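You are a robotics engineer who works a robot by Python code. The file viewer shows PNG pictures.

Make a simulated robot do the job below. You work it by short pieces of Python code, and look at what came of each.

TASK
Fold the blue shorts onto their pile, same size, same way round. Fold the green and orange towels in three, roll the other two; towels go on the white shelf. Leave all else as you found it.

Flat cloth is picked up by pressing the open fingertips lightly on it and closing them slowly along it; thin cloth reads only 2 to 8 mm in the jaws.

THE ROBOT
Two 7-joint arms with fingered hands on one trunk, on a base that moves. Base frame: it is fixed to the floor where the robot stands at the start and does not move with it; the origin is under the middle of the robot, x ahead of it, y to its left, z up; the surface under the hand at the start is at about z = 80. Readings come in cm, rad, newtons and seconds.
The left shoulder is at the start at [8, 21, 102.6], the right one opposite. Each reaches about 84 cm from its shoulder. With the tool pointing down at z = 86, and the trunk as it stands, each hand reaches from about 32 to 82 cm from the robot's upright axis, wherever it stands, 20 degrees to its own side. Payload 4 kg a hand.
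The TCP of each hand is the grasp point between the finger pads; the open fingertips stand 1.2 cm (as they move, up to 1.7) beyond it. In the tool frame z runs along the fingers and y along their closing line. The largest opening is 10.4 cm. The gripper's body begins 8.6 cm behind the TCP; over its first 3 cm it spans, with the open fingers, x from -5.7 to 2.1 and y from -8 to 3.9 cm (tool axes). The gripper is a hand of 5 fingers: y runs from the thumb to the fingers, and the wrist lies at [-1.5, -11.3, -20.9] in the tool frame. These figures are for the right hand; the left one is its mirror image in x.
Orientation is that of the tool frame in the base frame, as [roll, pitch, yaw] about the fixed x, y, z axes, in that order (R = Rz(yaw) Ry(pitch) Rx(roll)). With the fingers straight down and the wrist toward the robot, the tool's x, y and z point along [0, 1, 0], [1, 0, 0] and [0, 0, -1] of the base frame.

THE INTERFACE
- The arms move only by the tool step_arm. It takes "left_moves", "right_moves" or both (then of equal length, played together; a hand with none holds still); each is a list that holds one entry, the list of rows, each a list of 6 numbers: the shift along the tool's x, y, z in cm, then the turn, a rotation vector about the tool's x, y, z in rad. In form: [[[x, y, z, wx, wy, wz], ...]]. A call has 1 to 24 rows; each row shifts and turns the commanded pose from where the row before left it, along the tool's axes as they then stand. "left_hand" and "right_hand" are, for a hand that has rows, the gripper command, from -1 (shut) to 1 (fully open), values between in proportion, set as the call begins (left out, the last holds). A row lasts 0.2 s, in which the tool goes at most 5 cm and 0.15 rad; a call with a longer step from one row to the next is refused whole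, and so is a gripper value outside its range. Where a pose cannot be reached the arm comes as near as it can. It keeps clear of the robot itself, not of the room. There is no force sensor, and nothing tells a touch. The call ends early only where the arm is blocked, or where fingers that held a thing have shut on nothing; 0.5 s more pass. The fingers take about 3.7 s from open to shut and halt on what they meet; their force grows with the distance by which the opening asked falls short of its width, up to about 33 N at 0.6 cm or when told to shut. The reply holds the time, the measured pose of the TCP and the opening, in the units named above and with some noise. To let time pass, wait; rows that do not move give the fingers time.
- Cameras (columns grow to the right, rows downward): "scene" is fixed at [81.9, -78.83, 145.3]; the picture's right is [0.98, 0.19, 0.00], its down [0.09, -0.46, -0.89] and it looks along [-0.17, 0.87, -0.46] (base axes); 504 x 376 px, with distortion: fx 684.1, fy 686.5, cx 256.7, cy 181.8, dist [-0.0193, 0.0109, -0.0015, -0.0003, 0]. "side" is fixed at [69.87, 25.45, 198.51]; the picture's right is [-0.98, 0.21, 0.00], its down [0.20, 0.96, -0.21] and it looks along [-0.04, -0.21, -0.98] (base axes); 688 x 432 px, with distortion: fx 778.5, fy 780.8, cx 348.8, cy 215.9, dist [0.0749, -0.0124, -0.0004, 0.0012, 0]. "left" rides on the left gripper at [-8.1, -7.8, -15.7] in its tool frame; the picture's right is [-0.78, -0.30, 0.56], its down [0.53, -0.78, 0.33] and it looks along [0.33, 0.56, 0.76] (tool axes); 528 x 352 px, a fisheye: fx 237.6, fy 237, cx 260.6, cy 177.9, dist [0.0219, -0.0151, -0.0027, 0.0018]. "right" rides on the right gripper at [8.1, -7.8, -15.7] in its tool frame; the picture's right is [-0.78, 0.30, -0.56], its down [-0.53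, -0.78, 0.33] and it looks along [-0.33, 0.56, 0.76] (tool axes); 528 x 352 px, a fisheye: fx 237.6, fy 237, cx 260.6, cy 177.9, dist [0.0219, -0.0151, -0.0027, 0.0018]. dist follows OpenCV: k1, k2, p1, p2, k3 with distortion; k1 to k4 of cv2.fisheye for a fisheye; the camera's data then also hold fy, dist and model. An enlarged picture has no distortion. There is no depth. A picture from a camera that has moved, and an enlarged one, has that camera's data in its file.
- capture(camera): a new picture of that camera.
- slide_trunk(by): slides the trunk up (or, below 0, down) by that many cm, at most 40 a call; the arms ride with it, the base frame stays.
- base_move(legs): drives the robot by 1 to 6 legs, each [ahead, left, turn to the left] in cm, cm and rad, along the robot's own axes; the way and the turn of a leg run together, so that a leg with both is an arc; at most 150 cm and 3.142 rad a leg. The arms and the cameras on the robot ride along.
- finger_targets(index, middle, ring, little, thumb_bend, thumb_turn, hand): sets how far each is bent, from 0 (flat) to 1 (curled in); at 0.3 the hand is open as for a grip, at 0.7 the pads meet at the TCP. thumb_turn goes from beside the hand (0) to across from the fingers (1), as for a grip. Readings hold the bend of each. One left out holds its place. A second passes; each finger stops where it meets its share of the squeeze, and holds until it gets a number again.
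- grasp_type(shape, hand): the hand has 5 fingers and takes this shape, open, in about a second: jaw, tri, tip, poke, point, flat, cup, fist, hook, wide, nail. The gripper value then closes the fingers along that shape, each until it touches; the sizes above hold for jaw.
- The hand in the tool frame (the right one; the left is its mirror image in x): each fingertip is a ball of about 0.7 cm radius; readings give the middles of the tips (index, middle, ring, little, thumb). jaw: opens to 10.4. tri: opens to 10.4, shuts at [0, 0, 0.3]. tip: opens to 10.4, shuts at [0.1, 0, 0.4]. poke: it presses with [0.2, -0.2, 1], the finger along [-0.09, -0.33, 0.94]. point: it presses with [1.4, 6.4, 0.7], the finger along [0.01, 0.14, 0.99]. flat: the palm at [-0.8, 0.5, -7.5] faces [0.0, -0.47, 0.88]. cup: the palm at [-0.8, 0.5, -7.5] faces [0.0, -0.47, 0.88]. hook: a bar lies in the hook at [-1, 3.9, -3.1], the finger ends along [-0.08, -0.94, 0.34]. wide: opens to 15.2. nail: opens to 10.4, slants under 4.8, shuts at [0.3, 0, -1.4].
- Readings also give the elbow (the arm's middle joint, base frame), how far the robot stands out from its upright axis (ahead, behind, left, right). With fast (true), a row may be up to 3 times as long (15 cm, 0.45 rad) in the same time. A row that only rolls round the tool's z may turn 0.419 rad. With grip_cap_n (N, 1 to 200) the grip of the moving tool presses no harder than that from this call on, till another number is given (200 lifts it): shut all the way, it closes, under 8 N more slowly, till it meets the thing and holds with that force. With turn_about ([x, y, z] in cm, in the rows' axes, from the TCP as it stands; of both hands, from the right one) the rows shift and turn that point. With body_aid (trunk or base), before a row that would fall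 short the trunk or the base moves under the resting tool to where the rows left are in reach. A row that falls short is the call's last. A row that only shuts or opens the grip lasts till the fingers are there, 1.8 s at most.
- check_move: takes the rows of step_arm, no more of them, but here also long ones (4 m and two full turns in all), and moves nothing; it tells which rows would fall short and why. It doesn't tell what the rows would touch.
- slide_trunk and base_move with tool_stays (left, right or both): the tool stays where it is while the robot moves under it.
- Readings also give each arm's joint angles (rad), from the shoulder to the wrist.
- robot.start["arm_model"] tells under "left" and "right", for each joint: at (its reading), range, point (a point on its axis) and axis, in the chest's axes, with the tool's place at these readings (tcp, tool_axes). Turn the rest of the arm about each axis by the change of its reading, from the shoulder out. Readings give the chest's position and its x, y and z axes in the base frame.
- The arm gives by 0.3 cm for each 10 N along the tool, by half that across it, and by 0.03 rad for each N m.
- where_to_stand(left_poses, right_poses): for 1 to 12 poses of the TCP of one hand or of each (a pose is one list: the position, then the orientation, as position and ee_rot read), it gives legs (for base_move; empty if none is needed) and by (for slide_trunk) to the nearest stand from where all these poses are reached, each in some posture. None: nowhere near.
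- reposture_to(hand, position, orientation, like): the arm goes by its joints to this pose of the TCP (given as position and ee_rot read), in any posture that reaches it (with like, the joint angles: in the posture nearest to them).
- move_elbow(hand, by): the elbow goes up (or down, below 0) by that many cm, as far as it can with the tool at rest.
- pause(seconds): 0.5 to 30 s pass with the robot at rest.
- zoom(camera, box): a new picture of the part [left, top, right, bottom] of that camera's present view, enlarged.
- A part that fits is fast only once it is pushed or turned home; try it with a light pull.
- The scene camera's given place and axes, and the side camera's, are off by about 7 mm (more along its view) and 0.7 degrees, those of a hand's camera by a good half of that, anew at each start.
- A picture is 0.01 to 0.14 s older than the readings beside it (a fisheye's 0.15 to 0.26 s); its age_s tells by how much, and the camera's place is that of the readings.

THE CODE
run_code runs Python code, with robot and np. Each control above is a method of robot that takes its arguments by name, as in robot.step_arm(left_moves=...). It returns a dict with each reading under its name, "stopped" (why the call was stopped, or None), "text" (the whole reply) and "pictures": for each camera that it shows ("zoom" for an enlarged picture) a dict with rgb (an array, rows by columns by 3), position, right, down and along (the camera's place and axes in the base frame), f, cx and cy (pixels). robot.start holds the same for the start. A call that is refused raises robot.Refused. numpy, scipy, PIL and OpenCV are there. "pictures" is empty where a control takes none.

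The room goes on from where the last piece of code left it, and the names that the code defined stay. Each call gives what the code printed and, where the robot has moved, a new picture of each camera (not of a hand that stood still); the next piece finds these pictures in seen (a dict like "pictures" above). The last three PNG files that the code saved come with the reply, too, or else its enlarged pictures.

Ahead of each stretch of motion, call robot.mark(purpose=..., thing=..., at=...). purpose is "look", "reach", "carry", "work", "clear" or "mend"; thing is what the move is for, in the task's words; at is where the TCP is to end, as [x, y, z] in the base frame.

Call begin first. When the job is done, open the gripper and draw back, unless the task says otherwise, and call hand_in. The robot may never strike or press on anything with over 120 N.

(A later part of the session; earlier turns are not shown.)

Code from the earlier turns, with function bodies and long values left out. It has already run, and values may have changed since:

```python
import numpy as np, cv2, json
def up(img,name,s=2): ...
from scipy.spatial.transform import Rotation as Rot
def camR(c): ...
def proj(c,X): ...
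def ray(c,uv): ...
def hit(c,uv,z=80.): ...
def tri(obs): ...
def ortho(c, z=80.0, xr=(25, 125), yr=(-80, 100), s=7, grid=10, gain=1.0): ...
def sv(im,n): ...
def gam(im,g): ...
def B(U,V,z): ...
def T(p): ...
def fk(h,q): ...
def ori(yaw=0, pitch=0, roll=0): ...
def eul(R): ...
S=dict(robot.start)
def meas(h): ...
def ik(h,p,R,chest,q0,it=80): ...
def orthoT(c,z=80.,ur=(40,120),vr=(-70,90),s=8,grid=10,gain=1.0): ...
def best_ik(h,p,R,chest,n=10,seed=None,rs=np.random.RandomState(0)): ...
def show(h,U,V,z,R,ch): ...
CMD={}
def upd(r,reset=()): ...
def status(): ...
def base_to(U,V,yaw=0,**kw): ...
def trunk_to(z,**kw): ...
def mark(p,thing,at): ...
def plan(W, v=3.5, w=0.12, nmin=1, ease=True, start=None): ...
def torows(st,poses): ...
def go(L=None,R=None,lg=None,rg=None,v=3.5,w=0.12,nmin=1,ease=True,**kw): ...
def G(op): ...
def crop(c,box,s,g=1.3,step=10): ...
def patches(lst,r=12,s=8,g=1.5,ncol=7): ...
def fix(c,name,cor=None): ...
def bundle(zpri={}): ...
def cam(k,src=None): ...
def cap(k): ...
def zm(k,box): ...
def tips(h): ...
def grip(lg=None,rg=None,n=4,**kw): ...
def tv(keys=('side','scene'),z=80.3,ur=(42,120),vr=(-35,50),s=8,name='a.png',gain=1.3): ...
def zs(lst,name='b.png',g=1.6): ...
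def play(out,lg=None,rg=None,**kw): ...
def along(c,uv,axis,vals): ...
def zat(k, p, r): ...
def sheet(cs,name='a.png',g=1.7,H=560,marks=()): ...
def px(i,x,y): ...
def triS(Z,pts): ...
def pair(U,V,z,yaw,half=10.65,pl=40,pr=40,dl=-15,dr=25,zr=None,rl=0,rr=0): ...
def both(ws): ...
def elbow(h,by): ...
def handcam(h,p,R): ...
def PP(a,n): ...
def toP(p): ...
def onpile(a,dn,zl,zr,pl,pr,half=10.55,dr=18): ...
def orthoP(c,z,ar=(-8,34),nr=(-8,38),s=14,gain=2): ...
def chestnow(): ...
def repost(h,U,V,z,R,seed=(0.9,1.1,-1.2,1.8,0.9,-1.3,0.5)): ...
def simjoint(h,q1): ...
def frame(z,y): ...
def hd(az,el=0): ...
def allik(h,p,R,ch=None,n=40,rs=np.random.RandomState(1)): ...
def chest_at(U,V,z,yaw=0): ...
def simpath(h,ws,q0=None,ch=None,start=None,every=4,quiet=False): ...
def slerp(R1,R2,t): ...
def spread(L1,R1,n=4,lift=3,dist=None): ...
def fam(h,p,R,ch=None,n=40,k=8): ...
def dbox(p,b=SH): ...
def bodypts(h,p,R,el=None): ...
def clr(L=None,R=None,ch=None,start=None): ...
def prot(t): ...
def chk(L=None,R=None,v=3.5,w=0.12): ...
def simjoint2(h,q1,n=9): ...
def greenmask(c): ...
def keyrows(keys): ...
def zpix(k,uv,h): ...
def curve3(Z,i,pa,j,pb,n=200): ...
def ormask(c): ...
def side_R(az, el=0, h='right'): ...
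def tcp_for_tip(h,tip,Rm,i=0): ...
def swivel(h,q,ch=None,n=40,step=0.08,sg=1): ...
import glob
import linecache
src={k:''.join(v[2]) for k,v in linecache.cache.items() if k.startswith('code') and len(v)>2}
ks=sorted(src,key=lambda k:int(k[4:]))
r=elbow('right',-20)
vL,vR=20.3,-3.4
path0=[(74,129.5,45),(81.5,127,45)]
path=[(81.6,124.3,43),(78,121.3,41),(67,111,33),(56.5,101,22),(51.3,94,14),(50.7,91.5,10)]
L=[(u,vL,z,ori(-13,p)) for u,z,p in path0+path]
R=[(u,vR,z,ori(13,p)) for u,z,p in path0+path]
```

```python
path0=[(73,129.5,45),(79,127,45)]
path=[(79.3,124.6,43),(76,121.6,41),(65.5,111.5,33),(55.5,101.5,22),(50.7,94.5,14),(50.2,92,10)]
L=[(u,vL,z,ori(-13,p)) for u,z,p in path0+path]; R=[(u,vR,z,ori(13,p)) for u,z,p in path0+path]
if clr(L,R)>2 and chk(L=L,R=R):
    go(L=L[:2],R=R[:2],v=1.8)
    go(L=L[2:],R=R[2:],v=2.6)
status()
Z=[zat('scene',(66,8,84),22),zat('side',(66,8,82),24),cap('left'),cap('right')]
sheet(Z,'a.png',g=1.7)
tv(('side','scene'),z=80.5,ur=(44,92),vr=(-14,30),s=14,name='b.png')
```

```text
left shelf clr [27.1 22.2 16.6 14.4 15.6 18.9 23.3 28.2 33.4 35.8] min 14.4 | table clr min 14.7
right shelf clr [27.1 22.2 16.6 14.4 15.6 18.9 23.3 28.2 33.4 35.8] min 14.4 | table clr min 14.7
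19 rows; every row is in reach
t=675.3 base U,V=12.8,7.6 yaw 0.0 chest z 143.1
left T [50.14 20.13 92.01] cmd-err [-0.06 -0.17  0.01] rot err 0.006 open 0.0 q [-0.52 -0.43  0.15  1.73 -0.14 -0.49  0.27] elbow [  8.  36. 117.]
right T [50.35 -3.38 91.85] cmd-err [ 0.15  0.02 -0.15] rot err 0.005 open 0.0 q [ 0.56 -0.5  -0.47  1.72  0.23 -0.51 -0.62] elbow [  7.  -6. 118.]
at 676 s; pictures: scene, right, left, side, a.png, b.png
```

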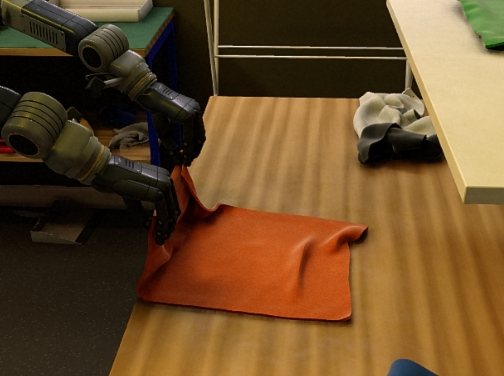

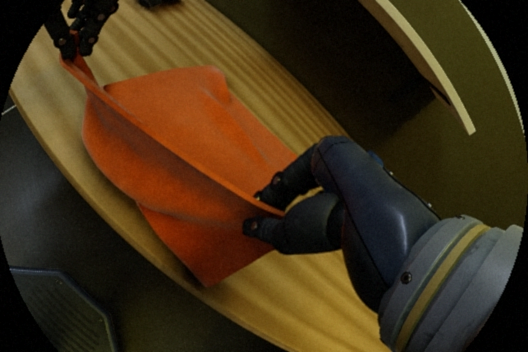

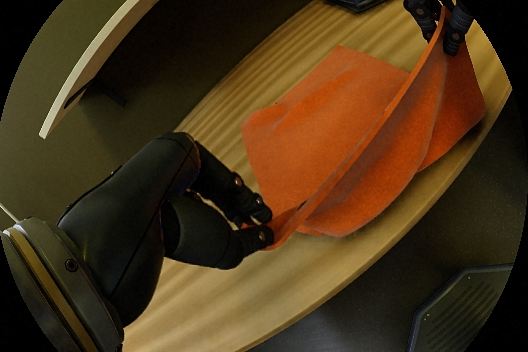

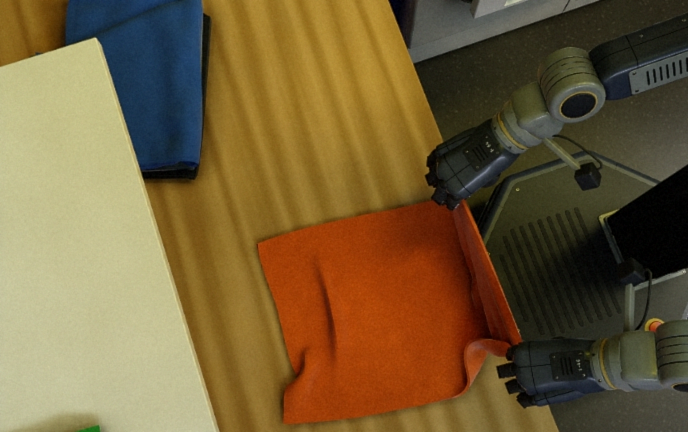

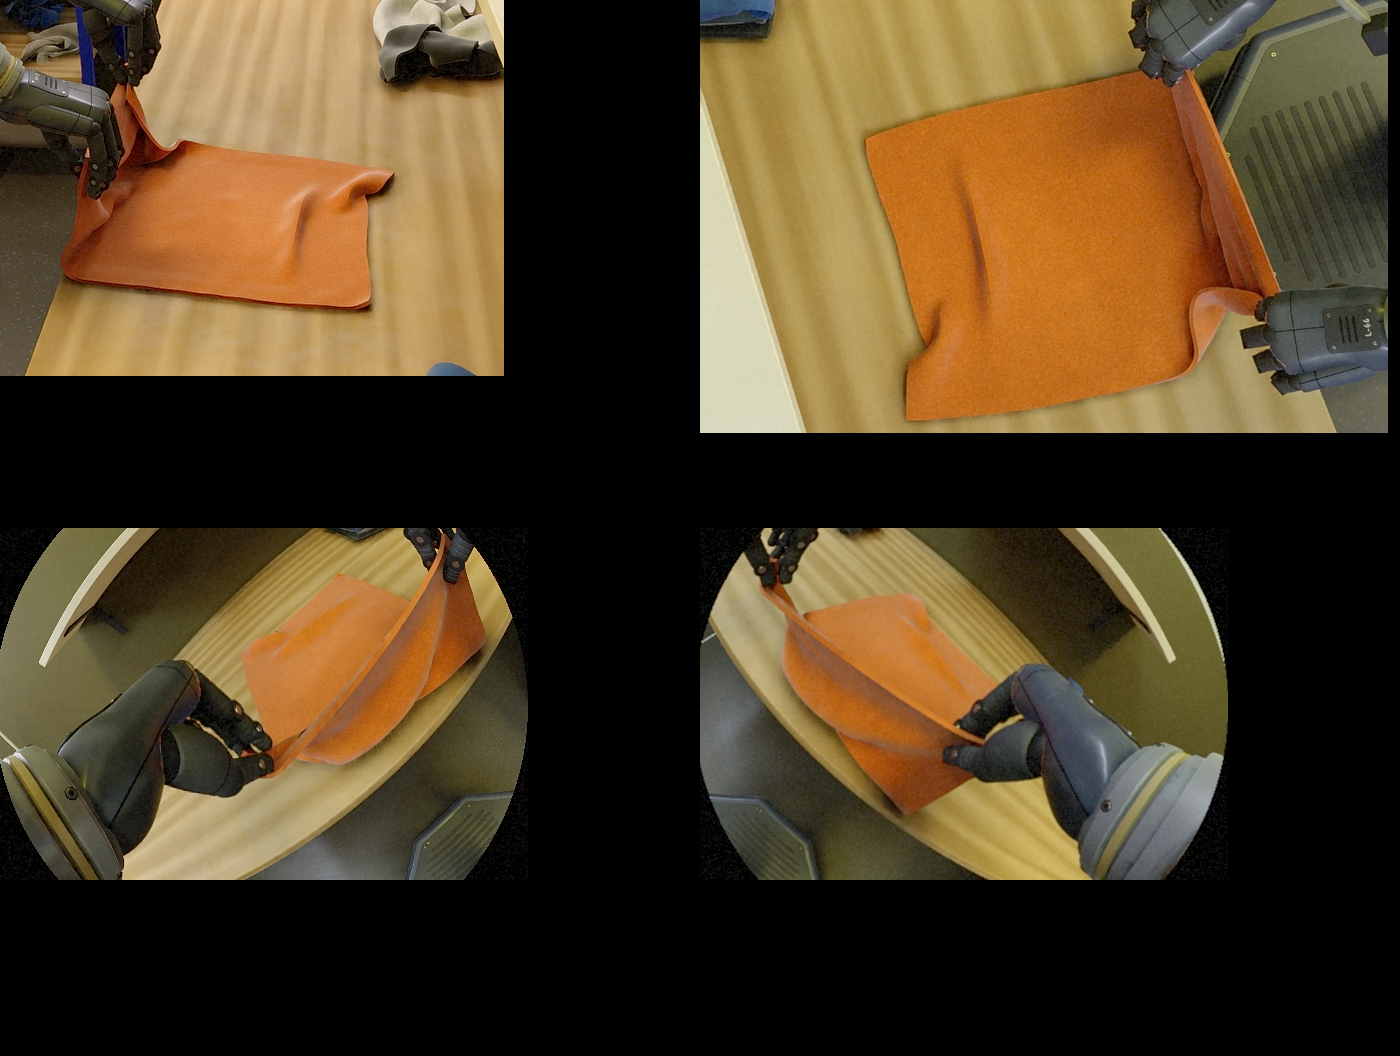

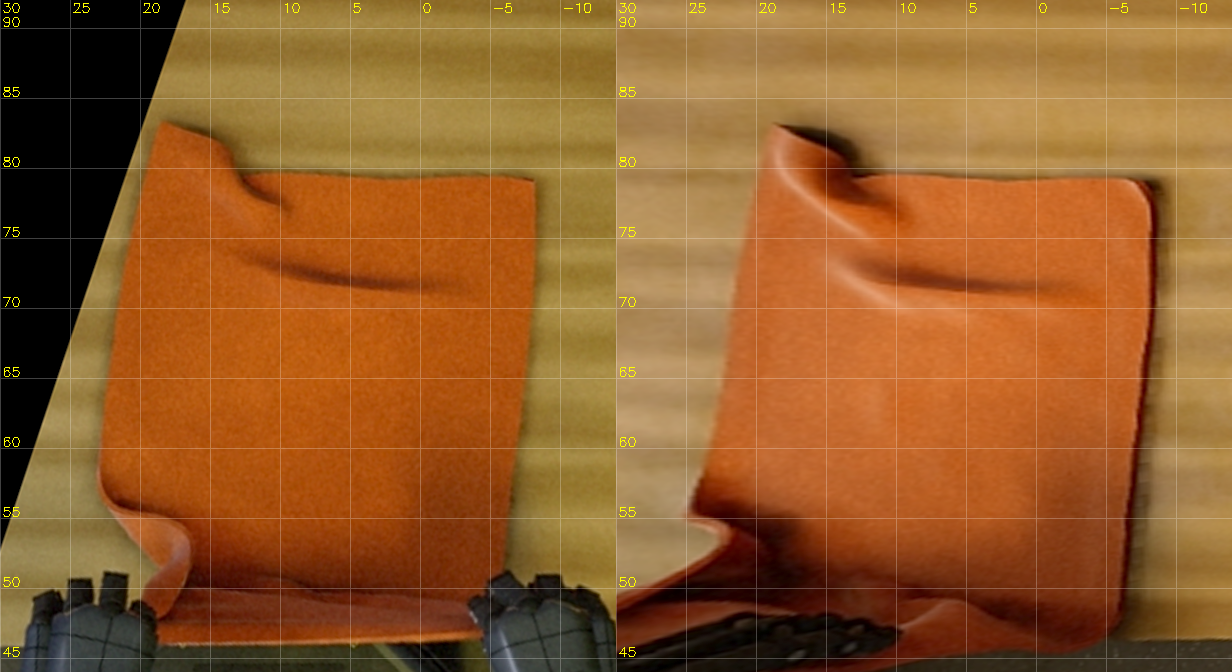

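```python
L=[(46.5,20.8,89.3,ori(-12,14)),(43.0,21.3,86,ori(-12,20))]; R=[(46,-2.9,89.3,ori(12,14)),(41.8,-2.5,86,ori(12,20))]
print(simpath('right',R,every=2)[1:]); print(simpath('left',L,every=2)[1:])
if chk(L=L,R=R): go(L=L,R=R,v=2.2)
status()
Z=[zat('scene',(52,10,84),16),zat('side',(52,12,82),18),cap('left'),cap('right')]
sheet(Z,'a.png',g=1.7)
tv(('side','scene'),z=80.5,ur=(40,88),vr=(-14,30),s=14,name='b.png')
```

```text
[49. -3. 91.] [ 0.52 -0.54 -0.43  1.71  0.27 -0.45 -0.65] e0.0 elbow [  6.  -6. 118.]
  [45. -3. 88.] [ 0.19 -0.61 -0.26  1.6   0.52 -0.12 -0.75] e0.0 elbow [  2. -10. 120.]
  [42. -2. 86.] [-0.1  -0.62 -0.19  1.47  0.62  0.18 -0.68] e0.0 elbow [  2. -16. 120.]
(np.float64(0.5276928537821133), np.float64(0.01249238587147928))
  [49. 20. 91.] [-0.49 -0.46  0.13  1.71 -0.17 -0.43  0.3 ] e0.0 elbow [  7.  35. 117.]
  [45. 21. 88.] [-0.24 -0.57 -0.02  1.61 -0.38 -0.13  0.4 ] e0.0 elbow [  4.  33. 119.]
  [43. 21. 86.] [-0.06 -0.62 -0.07  1.48 -0.45  0.14  0.36] e0.0 elbow [  2.  30. 120.]
(np.float64(0.5348481024456282), np.float64(0.011380797517267584))
5 rows; every row is in reach
t=677.5 base U,V=12.8,7.6 yaw 0.0 chest z 143.1
left T [42.79 21.12 86.08] cmd-err [-0.21 -0.18  0.08] rot err 0.003 open 0.0 q [-0.05 -0.63 -0.08  1.48 -0.44  0.14  0.35] elbow [  2.  30. 120.]
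right T [41.96 -2.43 85.98] cmd-err [ 0.16  0.07 -0.02] rot err 0.006 open 0.0 q [-0.11 -0.62 -0.19  1.47  0.6   0.18 -0.66] elbow [  2. -16. 120.]
at 678 s; pictures: scene, right, left, side, a.png, b.png
```

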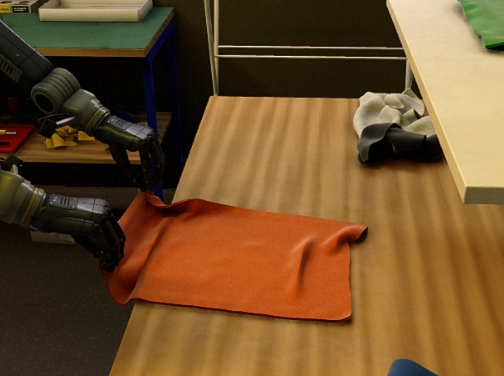

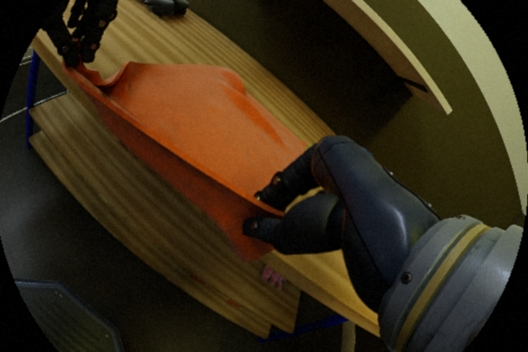

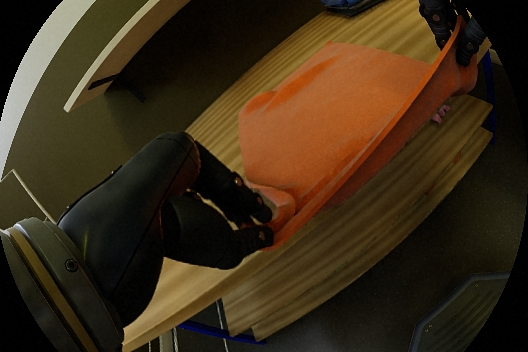

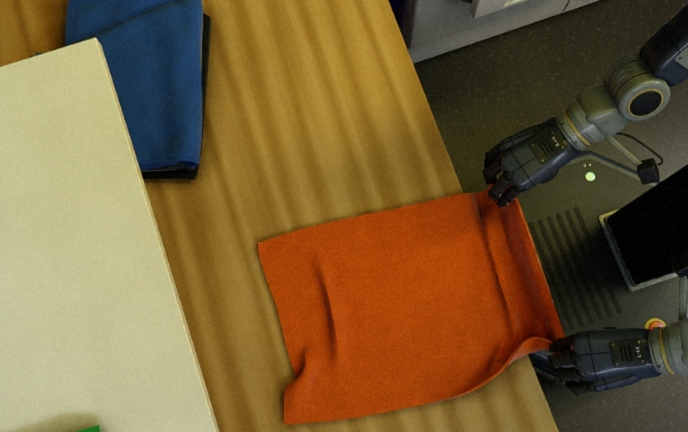

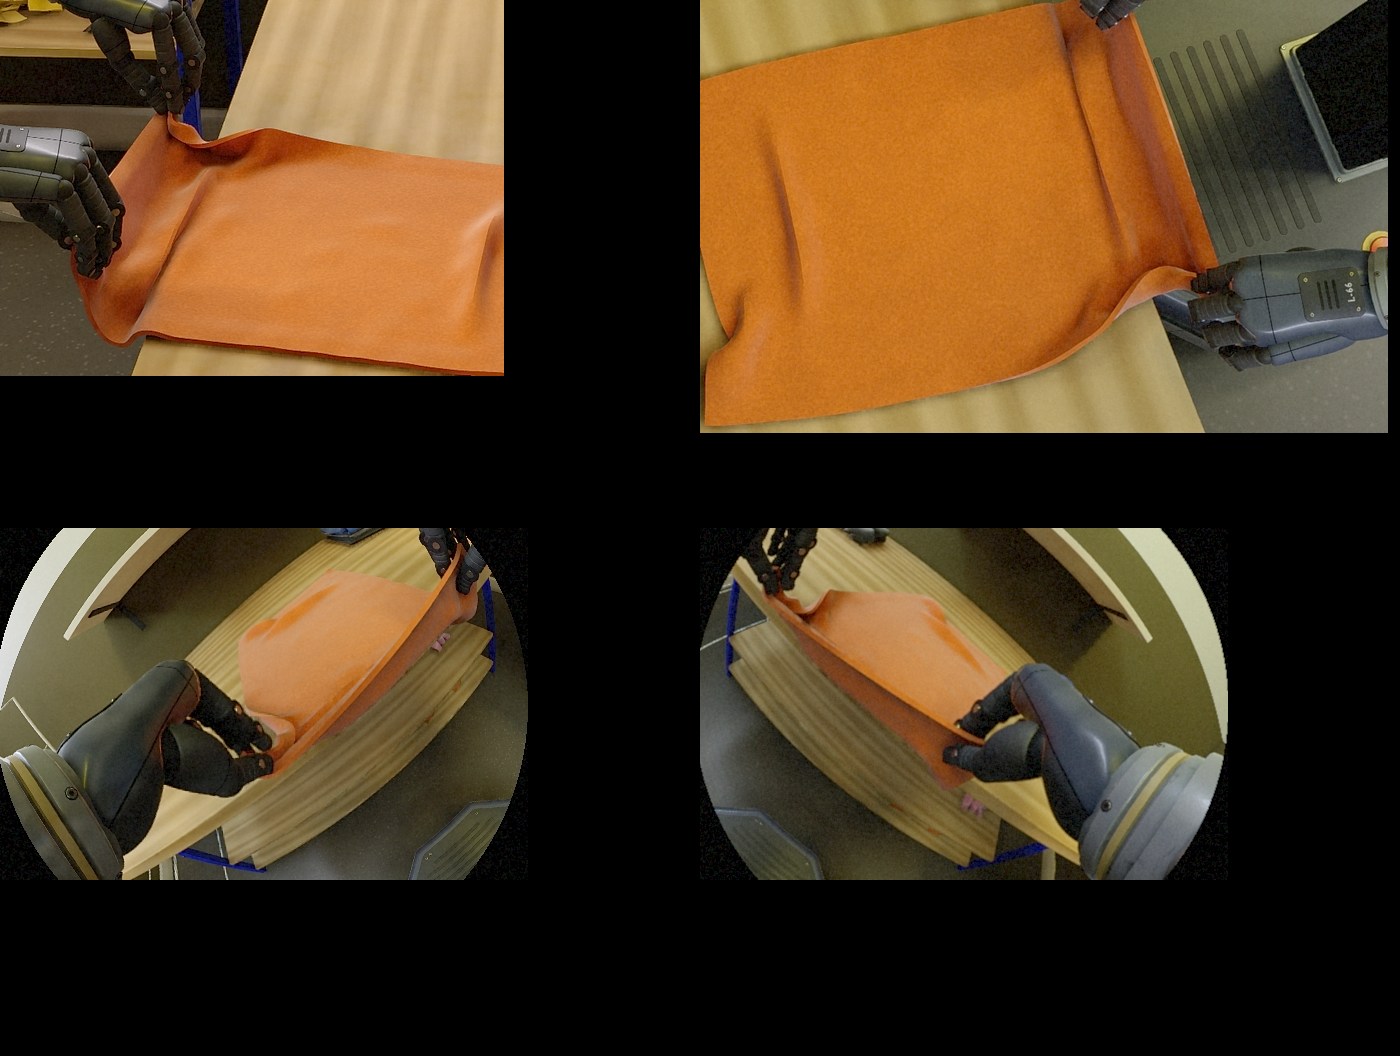

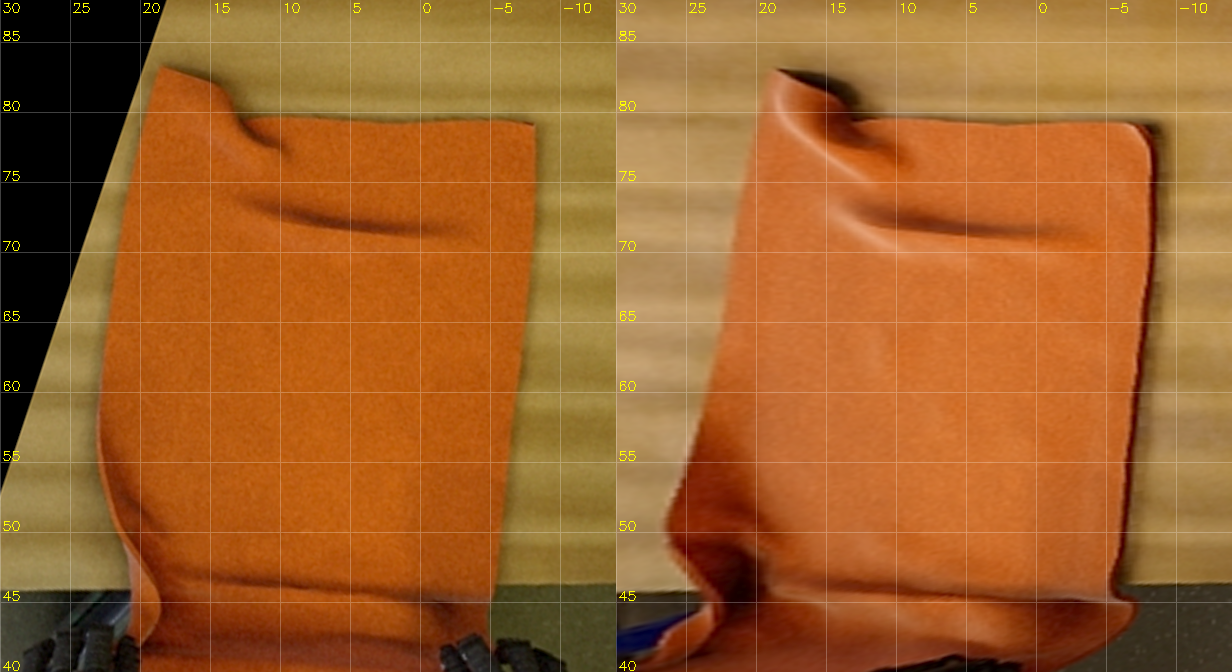

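```python
mark('work','orange towel',(59.1,-4.3,84))
L=[(45.5,21.2,91,ori(-11,14)),(51,21.0,94,ori(-10,6)),(57,20.4,92,ori(-9,-2)),(60.8,19.9,87.8,ori(-8,-8))]
R=[(43.5,-2.6,90.5,ori(12,14)),(48.5,-2.7,93,ori(11,6)),(54.3,-3.3,91,ori(10,-2)),(58,-3.8,86.8,ori(9,-8))]
print([round(np.linalg.norm(np.array(a[:3])-b[:3]),1) for a,b in zip(L,R)])
if chk(L=L,R=R): go(L=L,R=R,v=2.3)
status()
Z=[zat('scene',(56,10,84),16),zat('side',(56,12,82),18),cap('left'),cap('right')]
sheet(Z,'a.png',g=1.7)
tv(('side','scene'),z=80.8,ur=(40,88),vr=(-14,30),s=14,name='b.png')
```

```text
[np.float64(23.9), np.float64(23.9), np.float64(23.9), np.float64(23.9)]
9 rows; every row is in reach
t=681.4 base U,V=12.8,7.6 yaw 0.0 chest z 143.0
left T [60.76 19.81 87.76] cmd-err [-0.04 -0.09 -0.04] rot err 0.004 open 0.0 q [-0.49  0.14  0.34  1.27 -0.06 -0.9   0.02] elbow [ 23.  27. 113.]
right T [58.21 -3.91 86.67] cmd-err [ 0.21 -0.11 -0.13] rot err 0.009 open 0.0 q [ 0.64  0.09 -0.94  1.32 -0.   -0.86  0.17] elbow [ 21. -16. 113.]
at 682 s; pictures: scene, right, left, side, a.png, b.png
```

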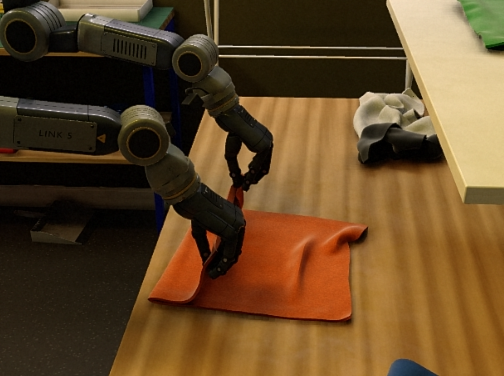

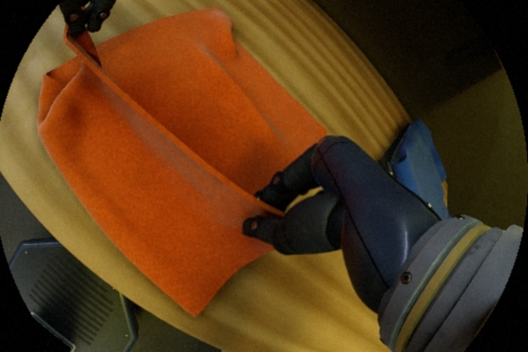

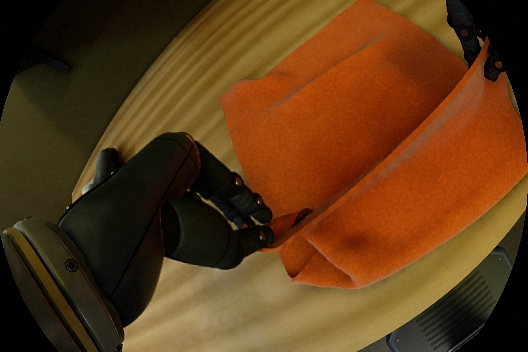

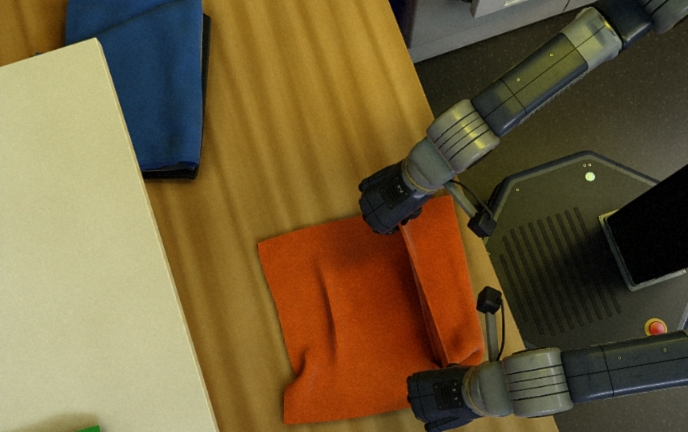

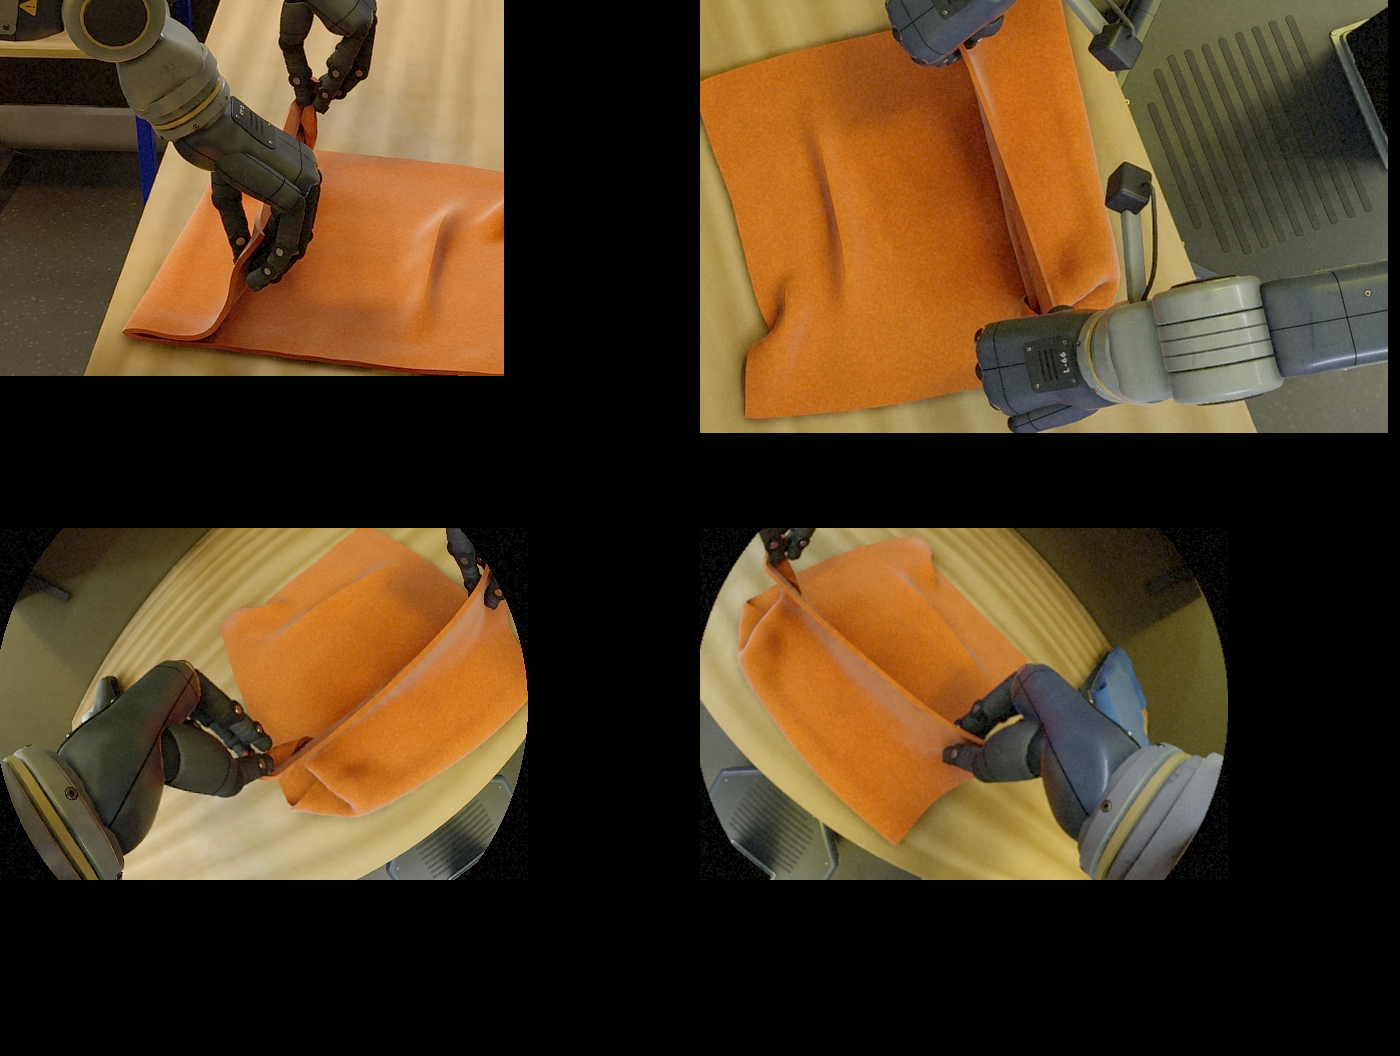

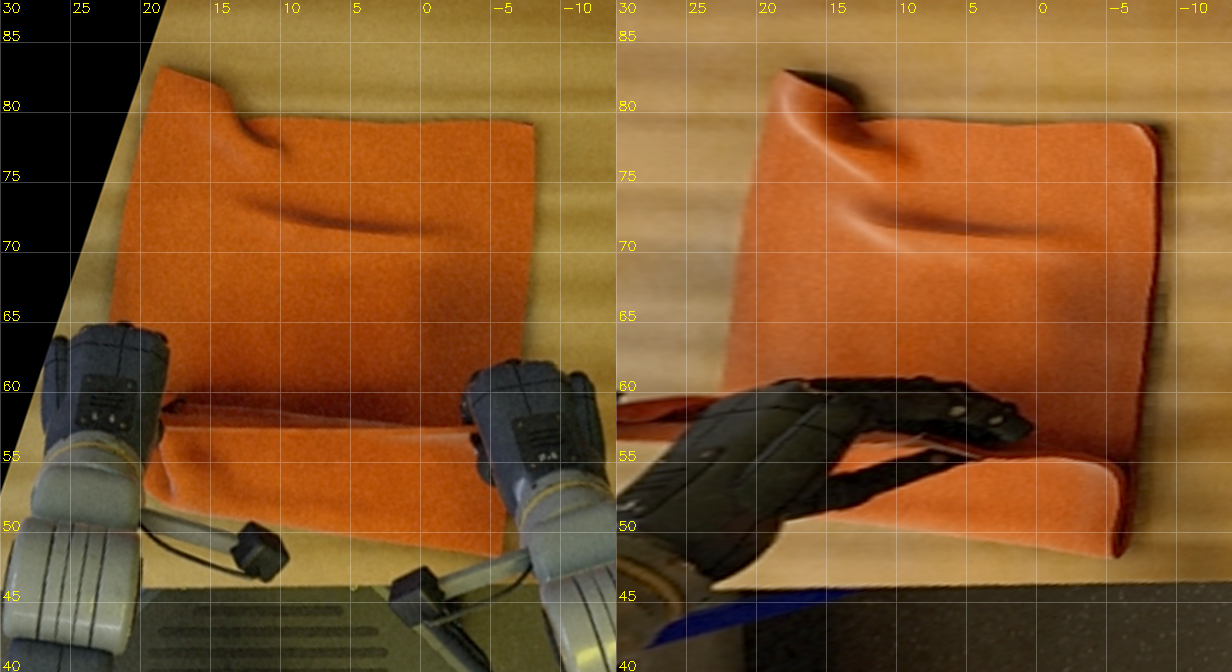

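```python
mark('clear','orange towel',(70,8,87))
grip(lg=G(4.2),n=5)
L=[(64.5,21,87.6,ori(-8,-6)),(70,21,88.5,ori(-8,-3))]
R=[(59.3,-3.9,85.2,ori(9,-10)),(60,-4.0,84,ori(9,-10))]
if chk(L=L,R=R): go(L=L,R=R,v=2.2)
status()
Z=[zat('scene',(58,12,83),14),zat('side',(58,14,82),14),cap('left'),cap('right')]
sheet(Z,'a.png',g=1.7)
```

```text
5 rows; every row is in reach
t=685.3 base U,V=12.8,7.6 yaw 0.0 chest z 143.1
left T [70.01 20.98 88.48] cmd-err [ 0.01 -0.02 -0.02] rot err 0.003 open 4.06 q [-0.35  0.4   0.38  0.98 -0.06 -0.76 -0.15] elbow [ 30.  25. 115.]
right T [60.12 -4.11 83.87] cmd-err [ 0.12 -0.11 -0.13] rot err 0.005 open 0.0 q [ 0.55  0.25 -1.02  1.12  0.08 -0.8   0.3 ] elbow [ 26. -18. 114.]
at 685 s; pictures: scene, right, left, side, a.png
```

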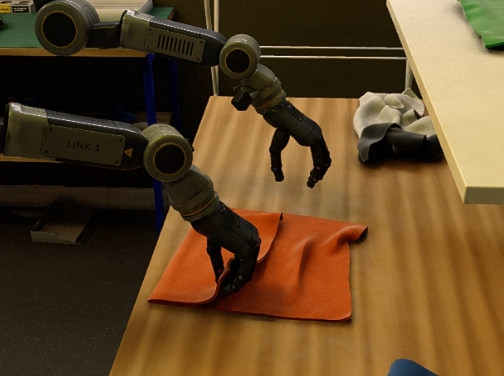

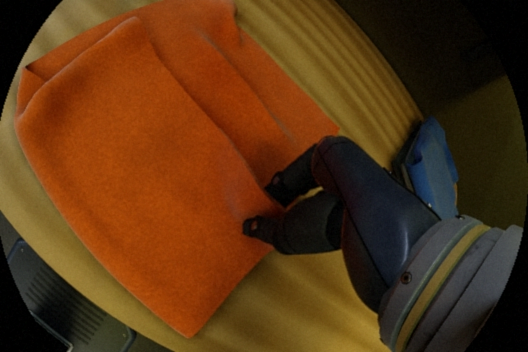

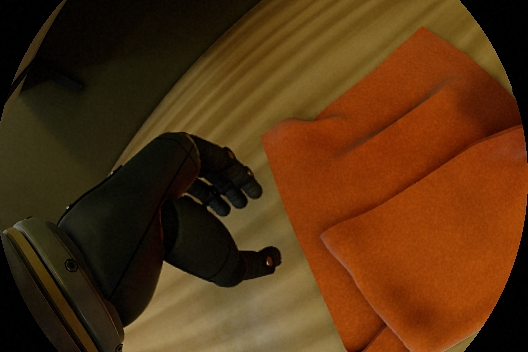

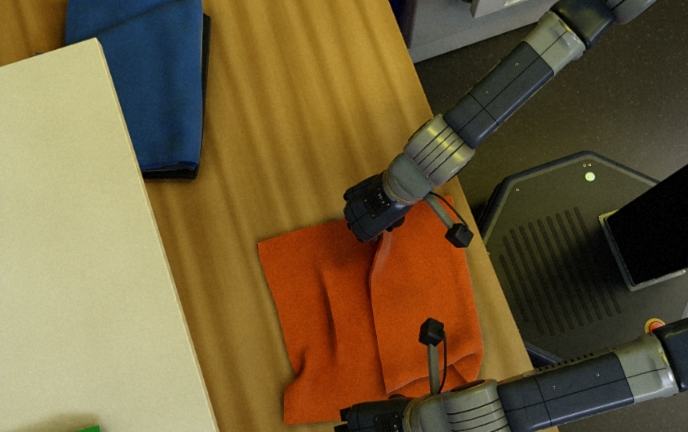

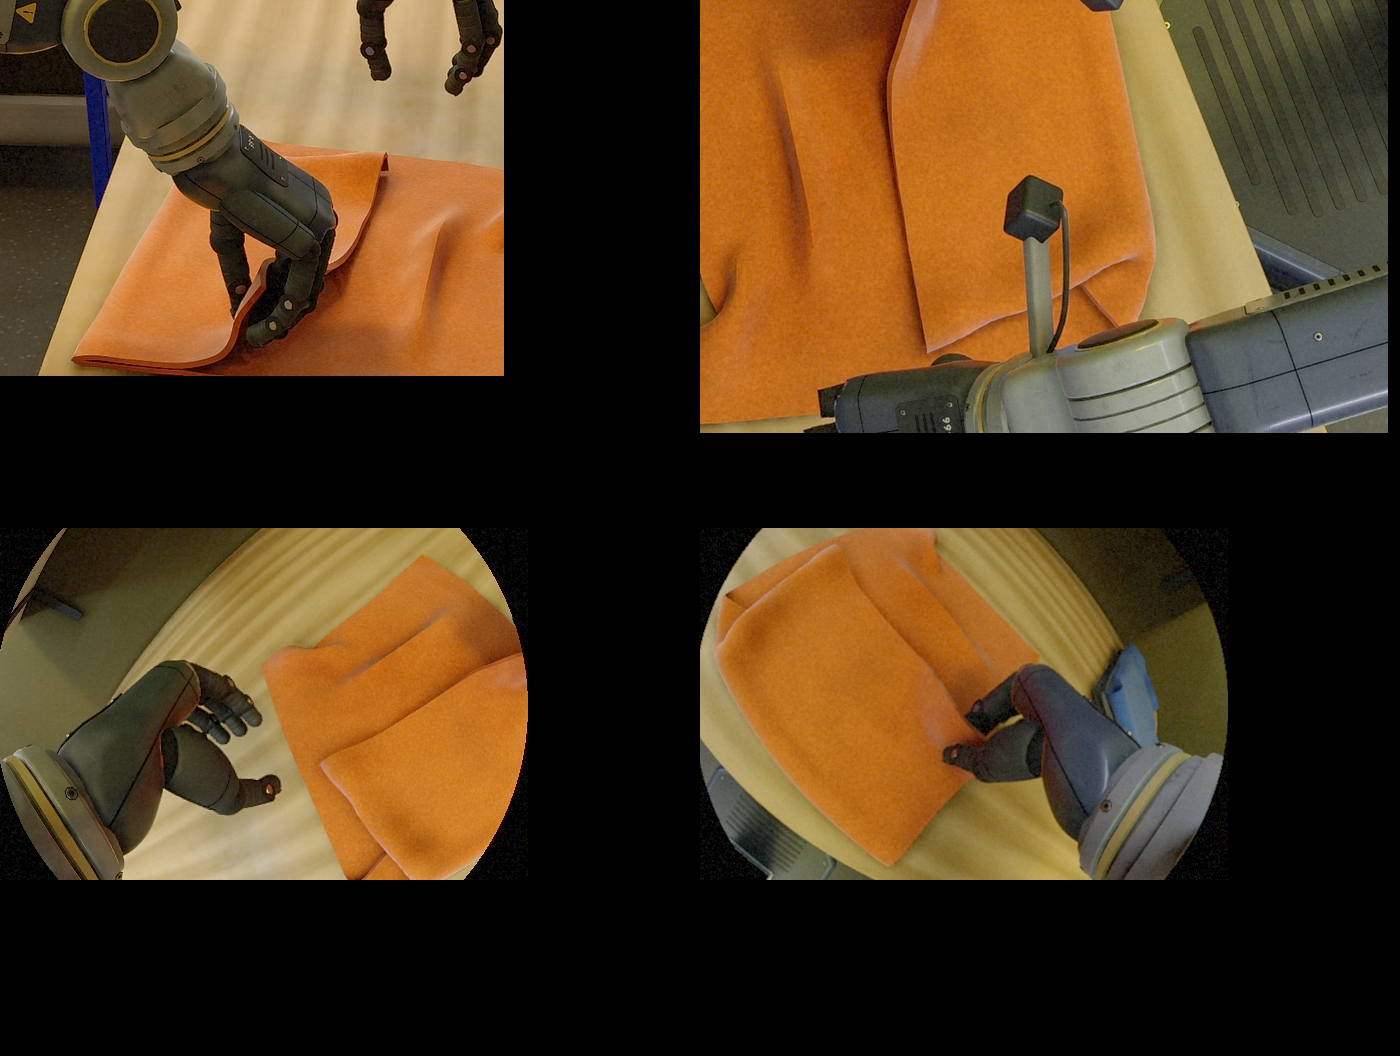

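```python
mark('mend','orange towel',(77.55,-5.4,81.05))
grip(rg=G(4.2),n=4)
L=[(71,20.8,90,ori(-9,-2)),(73,19.5,94,ori(-12,0)),(77,17.5,100,ori(-14,0))]
R=[(63.3,-4.1,84.1,ori(10,-6)),(68,-4.5,88,ori(10,-3)),(74.5,-5.3,100,ori(10,0))]
print(clr(L,R))
if chk(L=L,R=R):
    go(L=L,R=R,v=2.8)
    trunk_to(129)
status()
Z=[zat('scene',(78,6,82),14),zat('side',(78,6,82),16),zat('left',(81,16,81),8),zat('right',(78,-5,81),8)]
sheet(Z,'a.png',g=1.7)
tv(('left','right'),z=80.6,ur=(66,90),vr=(-14,26),s=16,name='b.png')
```

```text
left shelf clr [19.1 17.8 16.  14.1 12.3 10.6  9.1  7.9  7.3] min 7.3 | table clr min 11.4
right shelf clr [28.4 26.7 23.9 21.1 18.4 15.8 12.9 10.7  9.6] min 9.6 | table clr min 6.0
7.3203749309126485
9 rows; every row is in reach
t=692.3 base U,V=12.8,7.6 yaw 0.0 chest z 129.0
left T [77.03 17.42 86.04] cmd-err [0. 0. 0.] rot err 0.000 open 4.06 q [-0.35  0.64  0.36  1.01 -0.07 -0.98 -0.24] elbow [ 36.  22. 104.]
right T [74.65 -5.44 86.01] cmd-err [0. 0. 0.] rot err 0.000 open 4.26 q [ 0.42  0.66 -0.93  1.17  0.34 -0.96  0.3 ] elbow [ 36. -22. 104.]
at 692 s; pictures: scene, right, left, side, a.png, b.png
```

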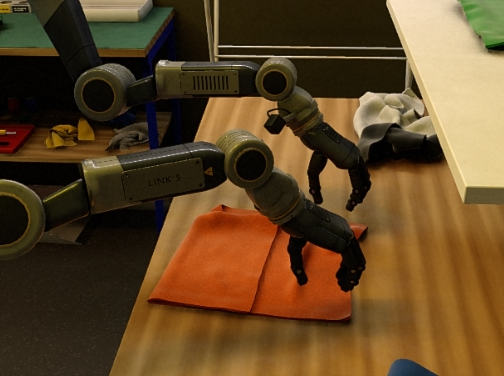

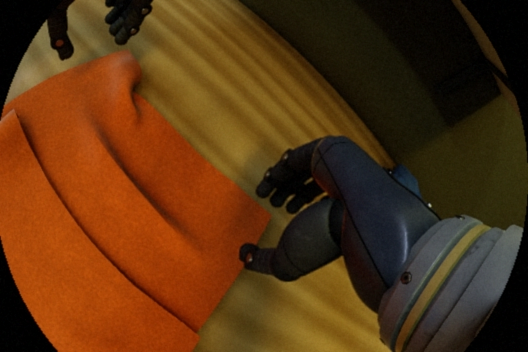

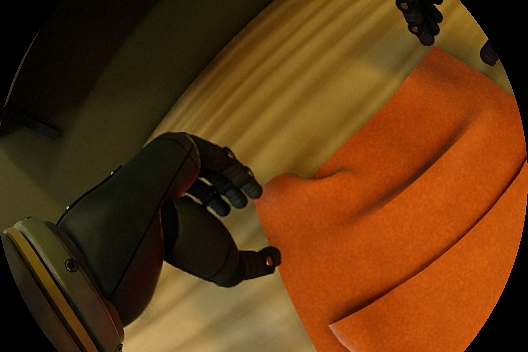

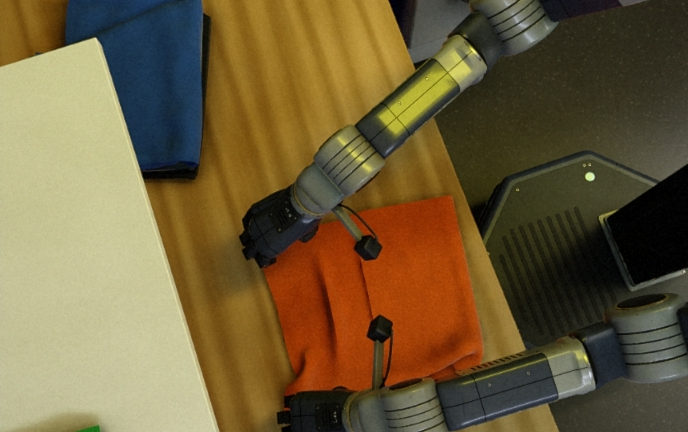

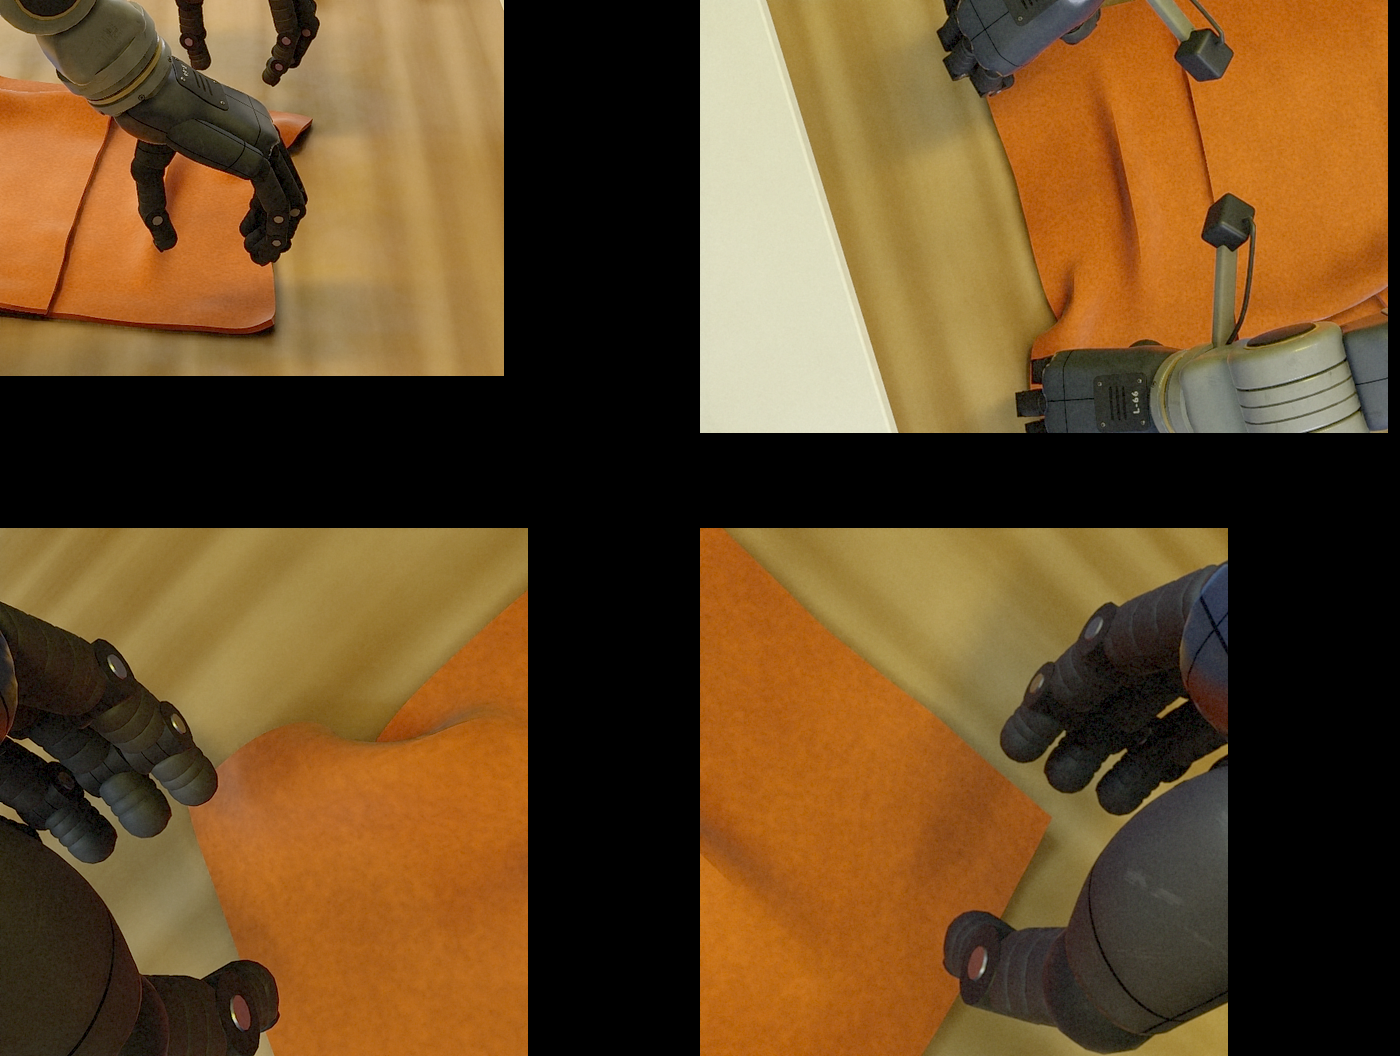

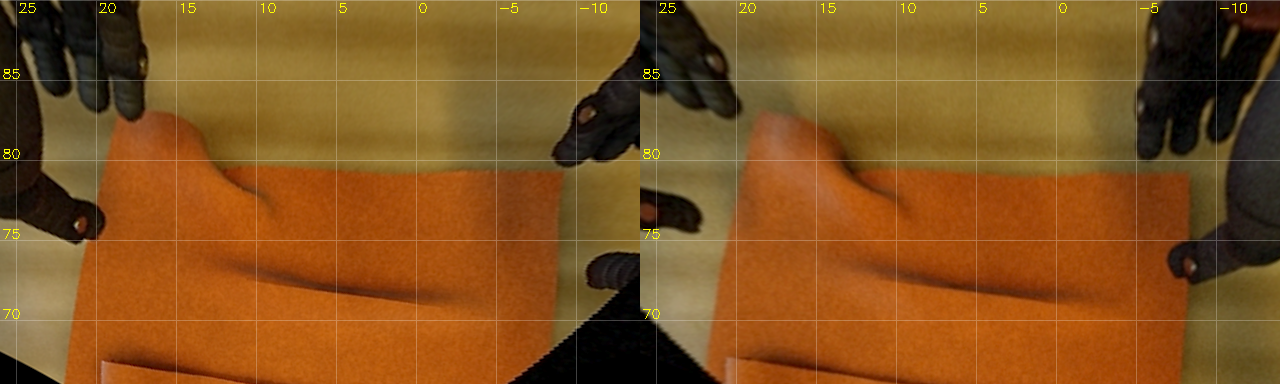

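```python
L=[(80.2,16.7,83.6,ori(-15,-2)),(80.75,16.6,82.3,ori(-15,-2.5)),(80.75,16.6,81.05,ori(-15,-2.5))]
R=[(77.1,-5.4,83.6,ori(8,-2)),(77.55,-5.4,82.3,ori(7,-2.5)),(77.55,-5.4,81.05,ori(7,-2.5))]
if clr(L,R)>2 and chk(L=L,R=R):
    go(L=L,R=R,v=2.0); status(); print(tips('left'),tips('right'))
    Z=[zat('left',(81,16.6,81),7),zat('right',(77.6,-5.4,81),7)]
    sheet(Z,'a.png',1.7)
```

```text
left shelf clr [15.  13.5 13.2 13.8] min 13.2 | table clr min 3.4
right shelf clr [17.9 16.7 16.5 17. ] min 16.5 | table clr min 3.4
4 rows; every row is in reach
t=693.8 base U,V=12.8,7.6 yaw 0.0 chest z 129.0
left T [80.89 16.54 81.43] cmd-err [ 0.14 -0.06  0.38] rot err 0.010 open 4.28 q [-0.26  0.84  0.34  0.53 -0.1  -0.75 -0.26] elbow [ 41.  23. 108.]
right T [77.61 -5.4  81.28] cmd-err [0.06 0.   0.23] rot err 0.005 open 4.28 q [ 0.26  0.76 -0.89  0.83  0.38 -0.81  0.33] elbow [ 40. -20. 106.]
[[83.38 15.27 80.98]
 [83.92 16.89 80.94]
 [84.31 18.5  81.32]
 [84.99 19.76 82.59]
 [77.96 17.33 81.23]] [[80.32 -4.49 80.81]
 [80.48 -6.19 80.79]
 [80.81 -7.68 81.17]
 [81.22 -9.19 82.33]
 [74.77 -5.85 81.17]]
at 694 s; pictures: scene, right, left, side, a.png
```

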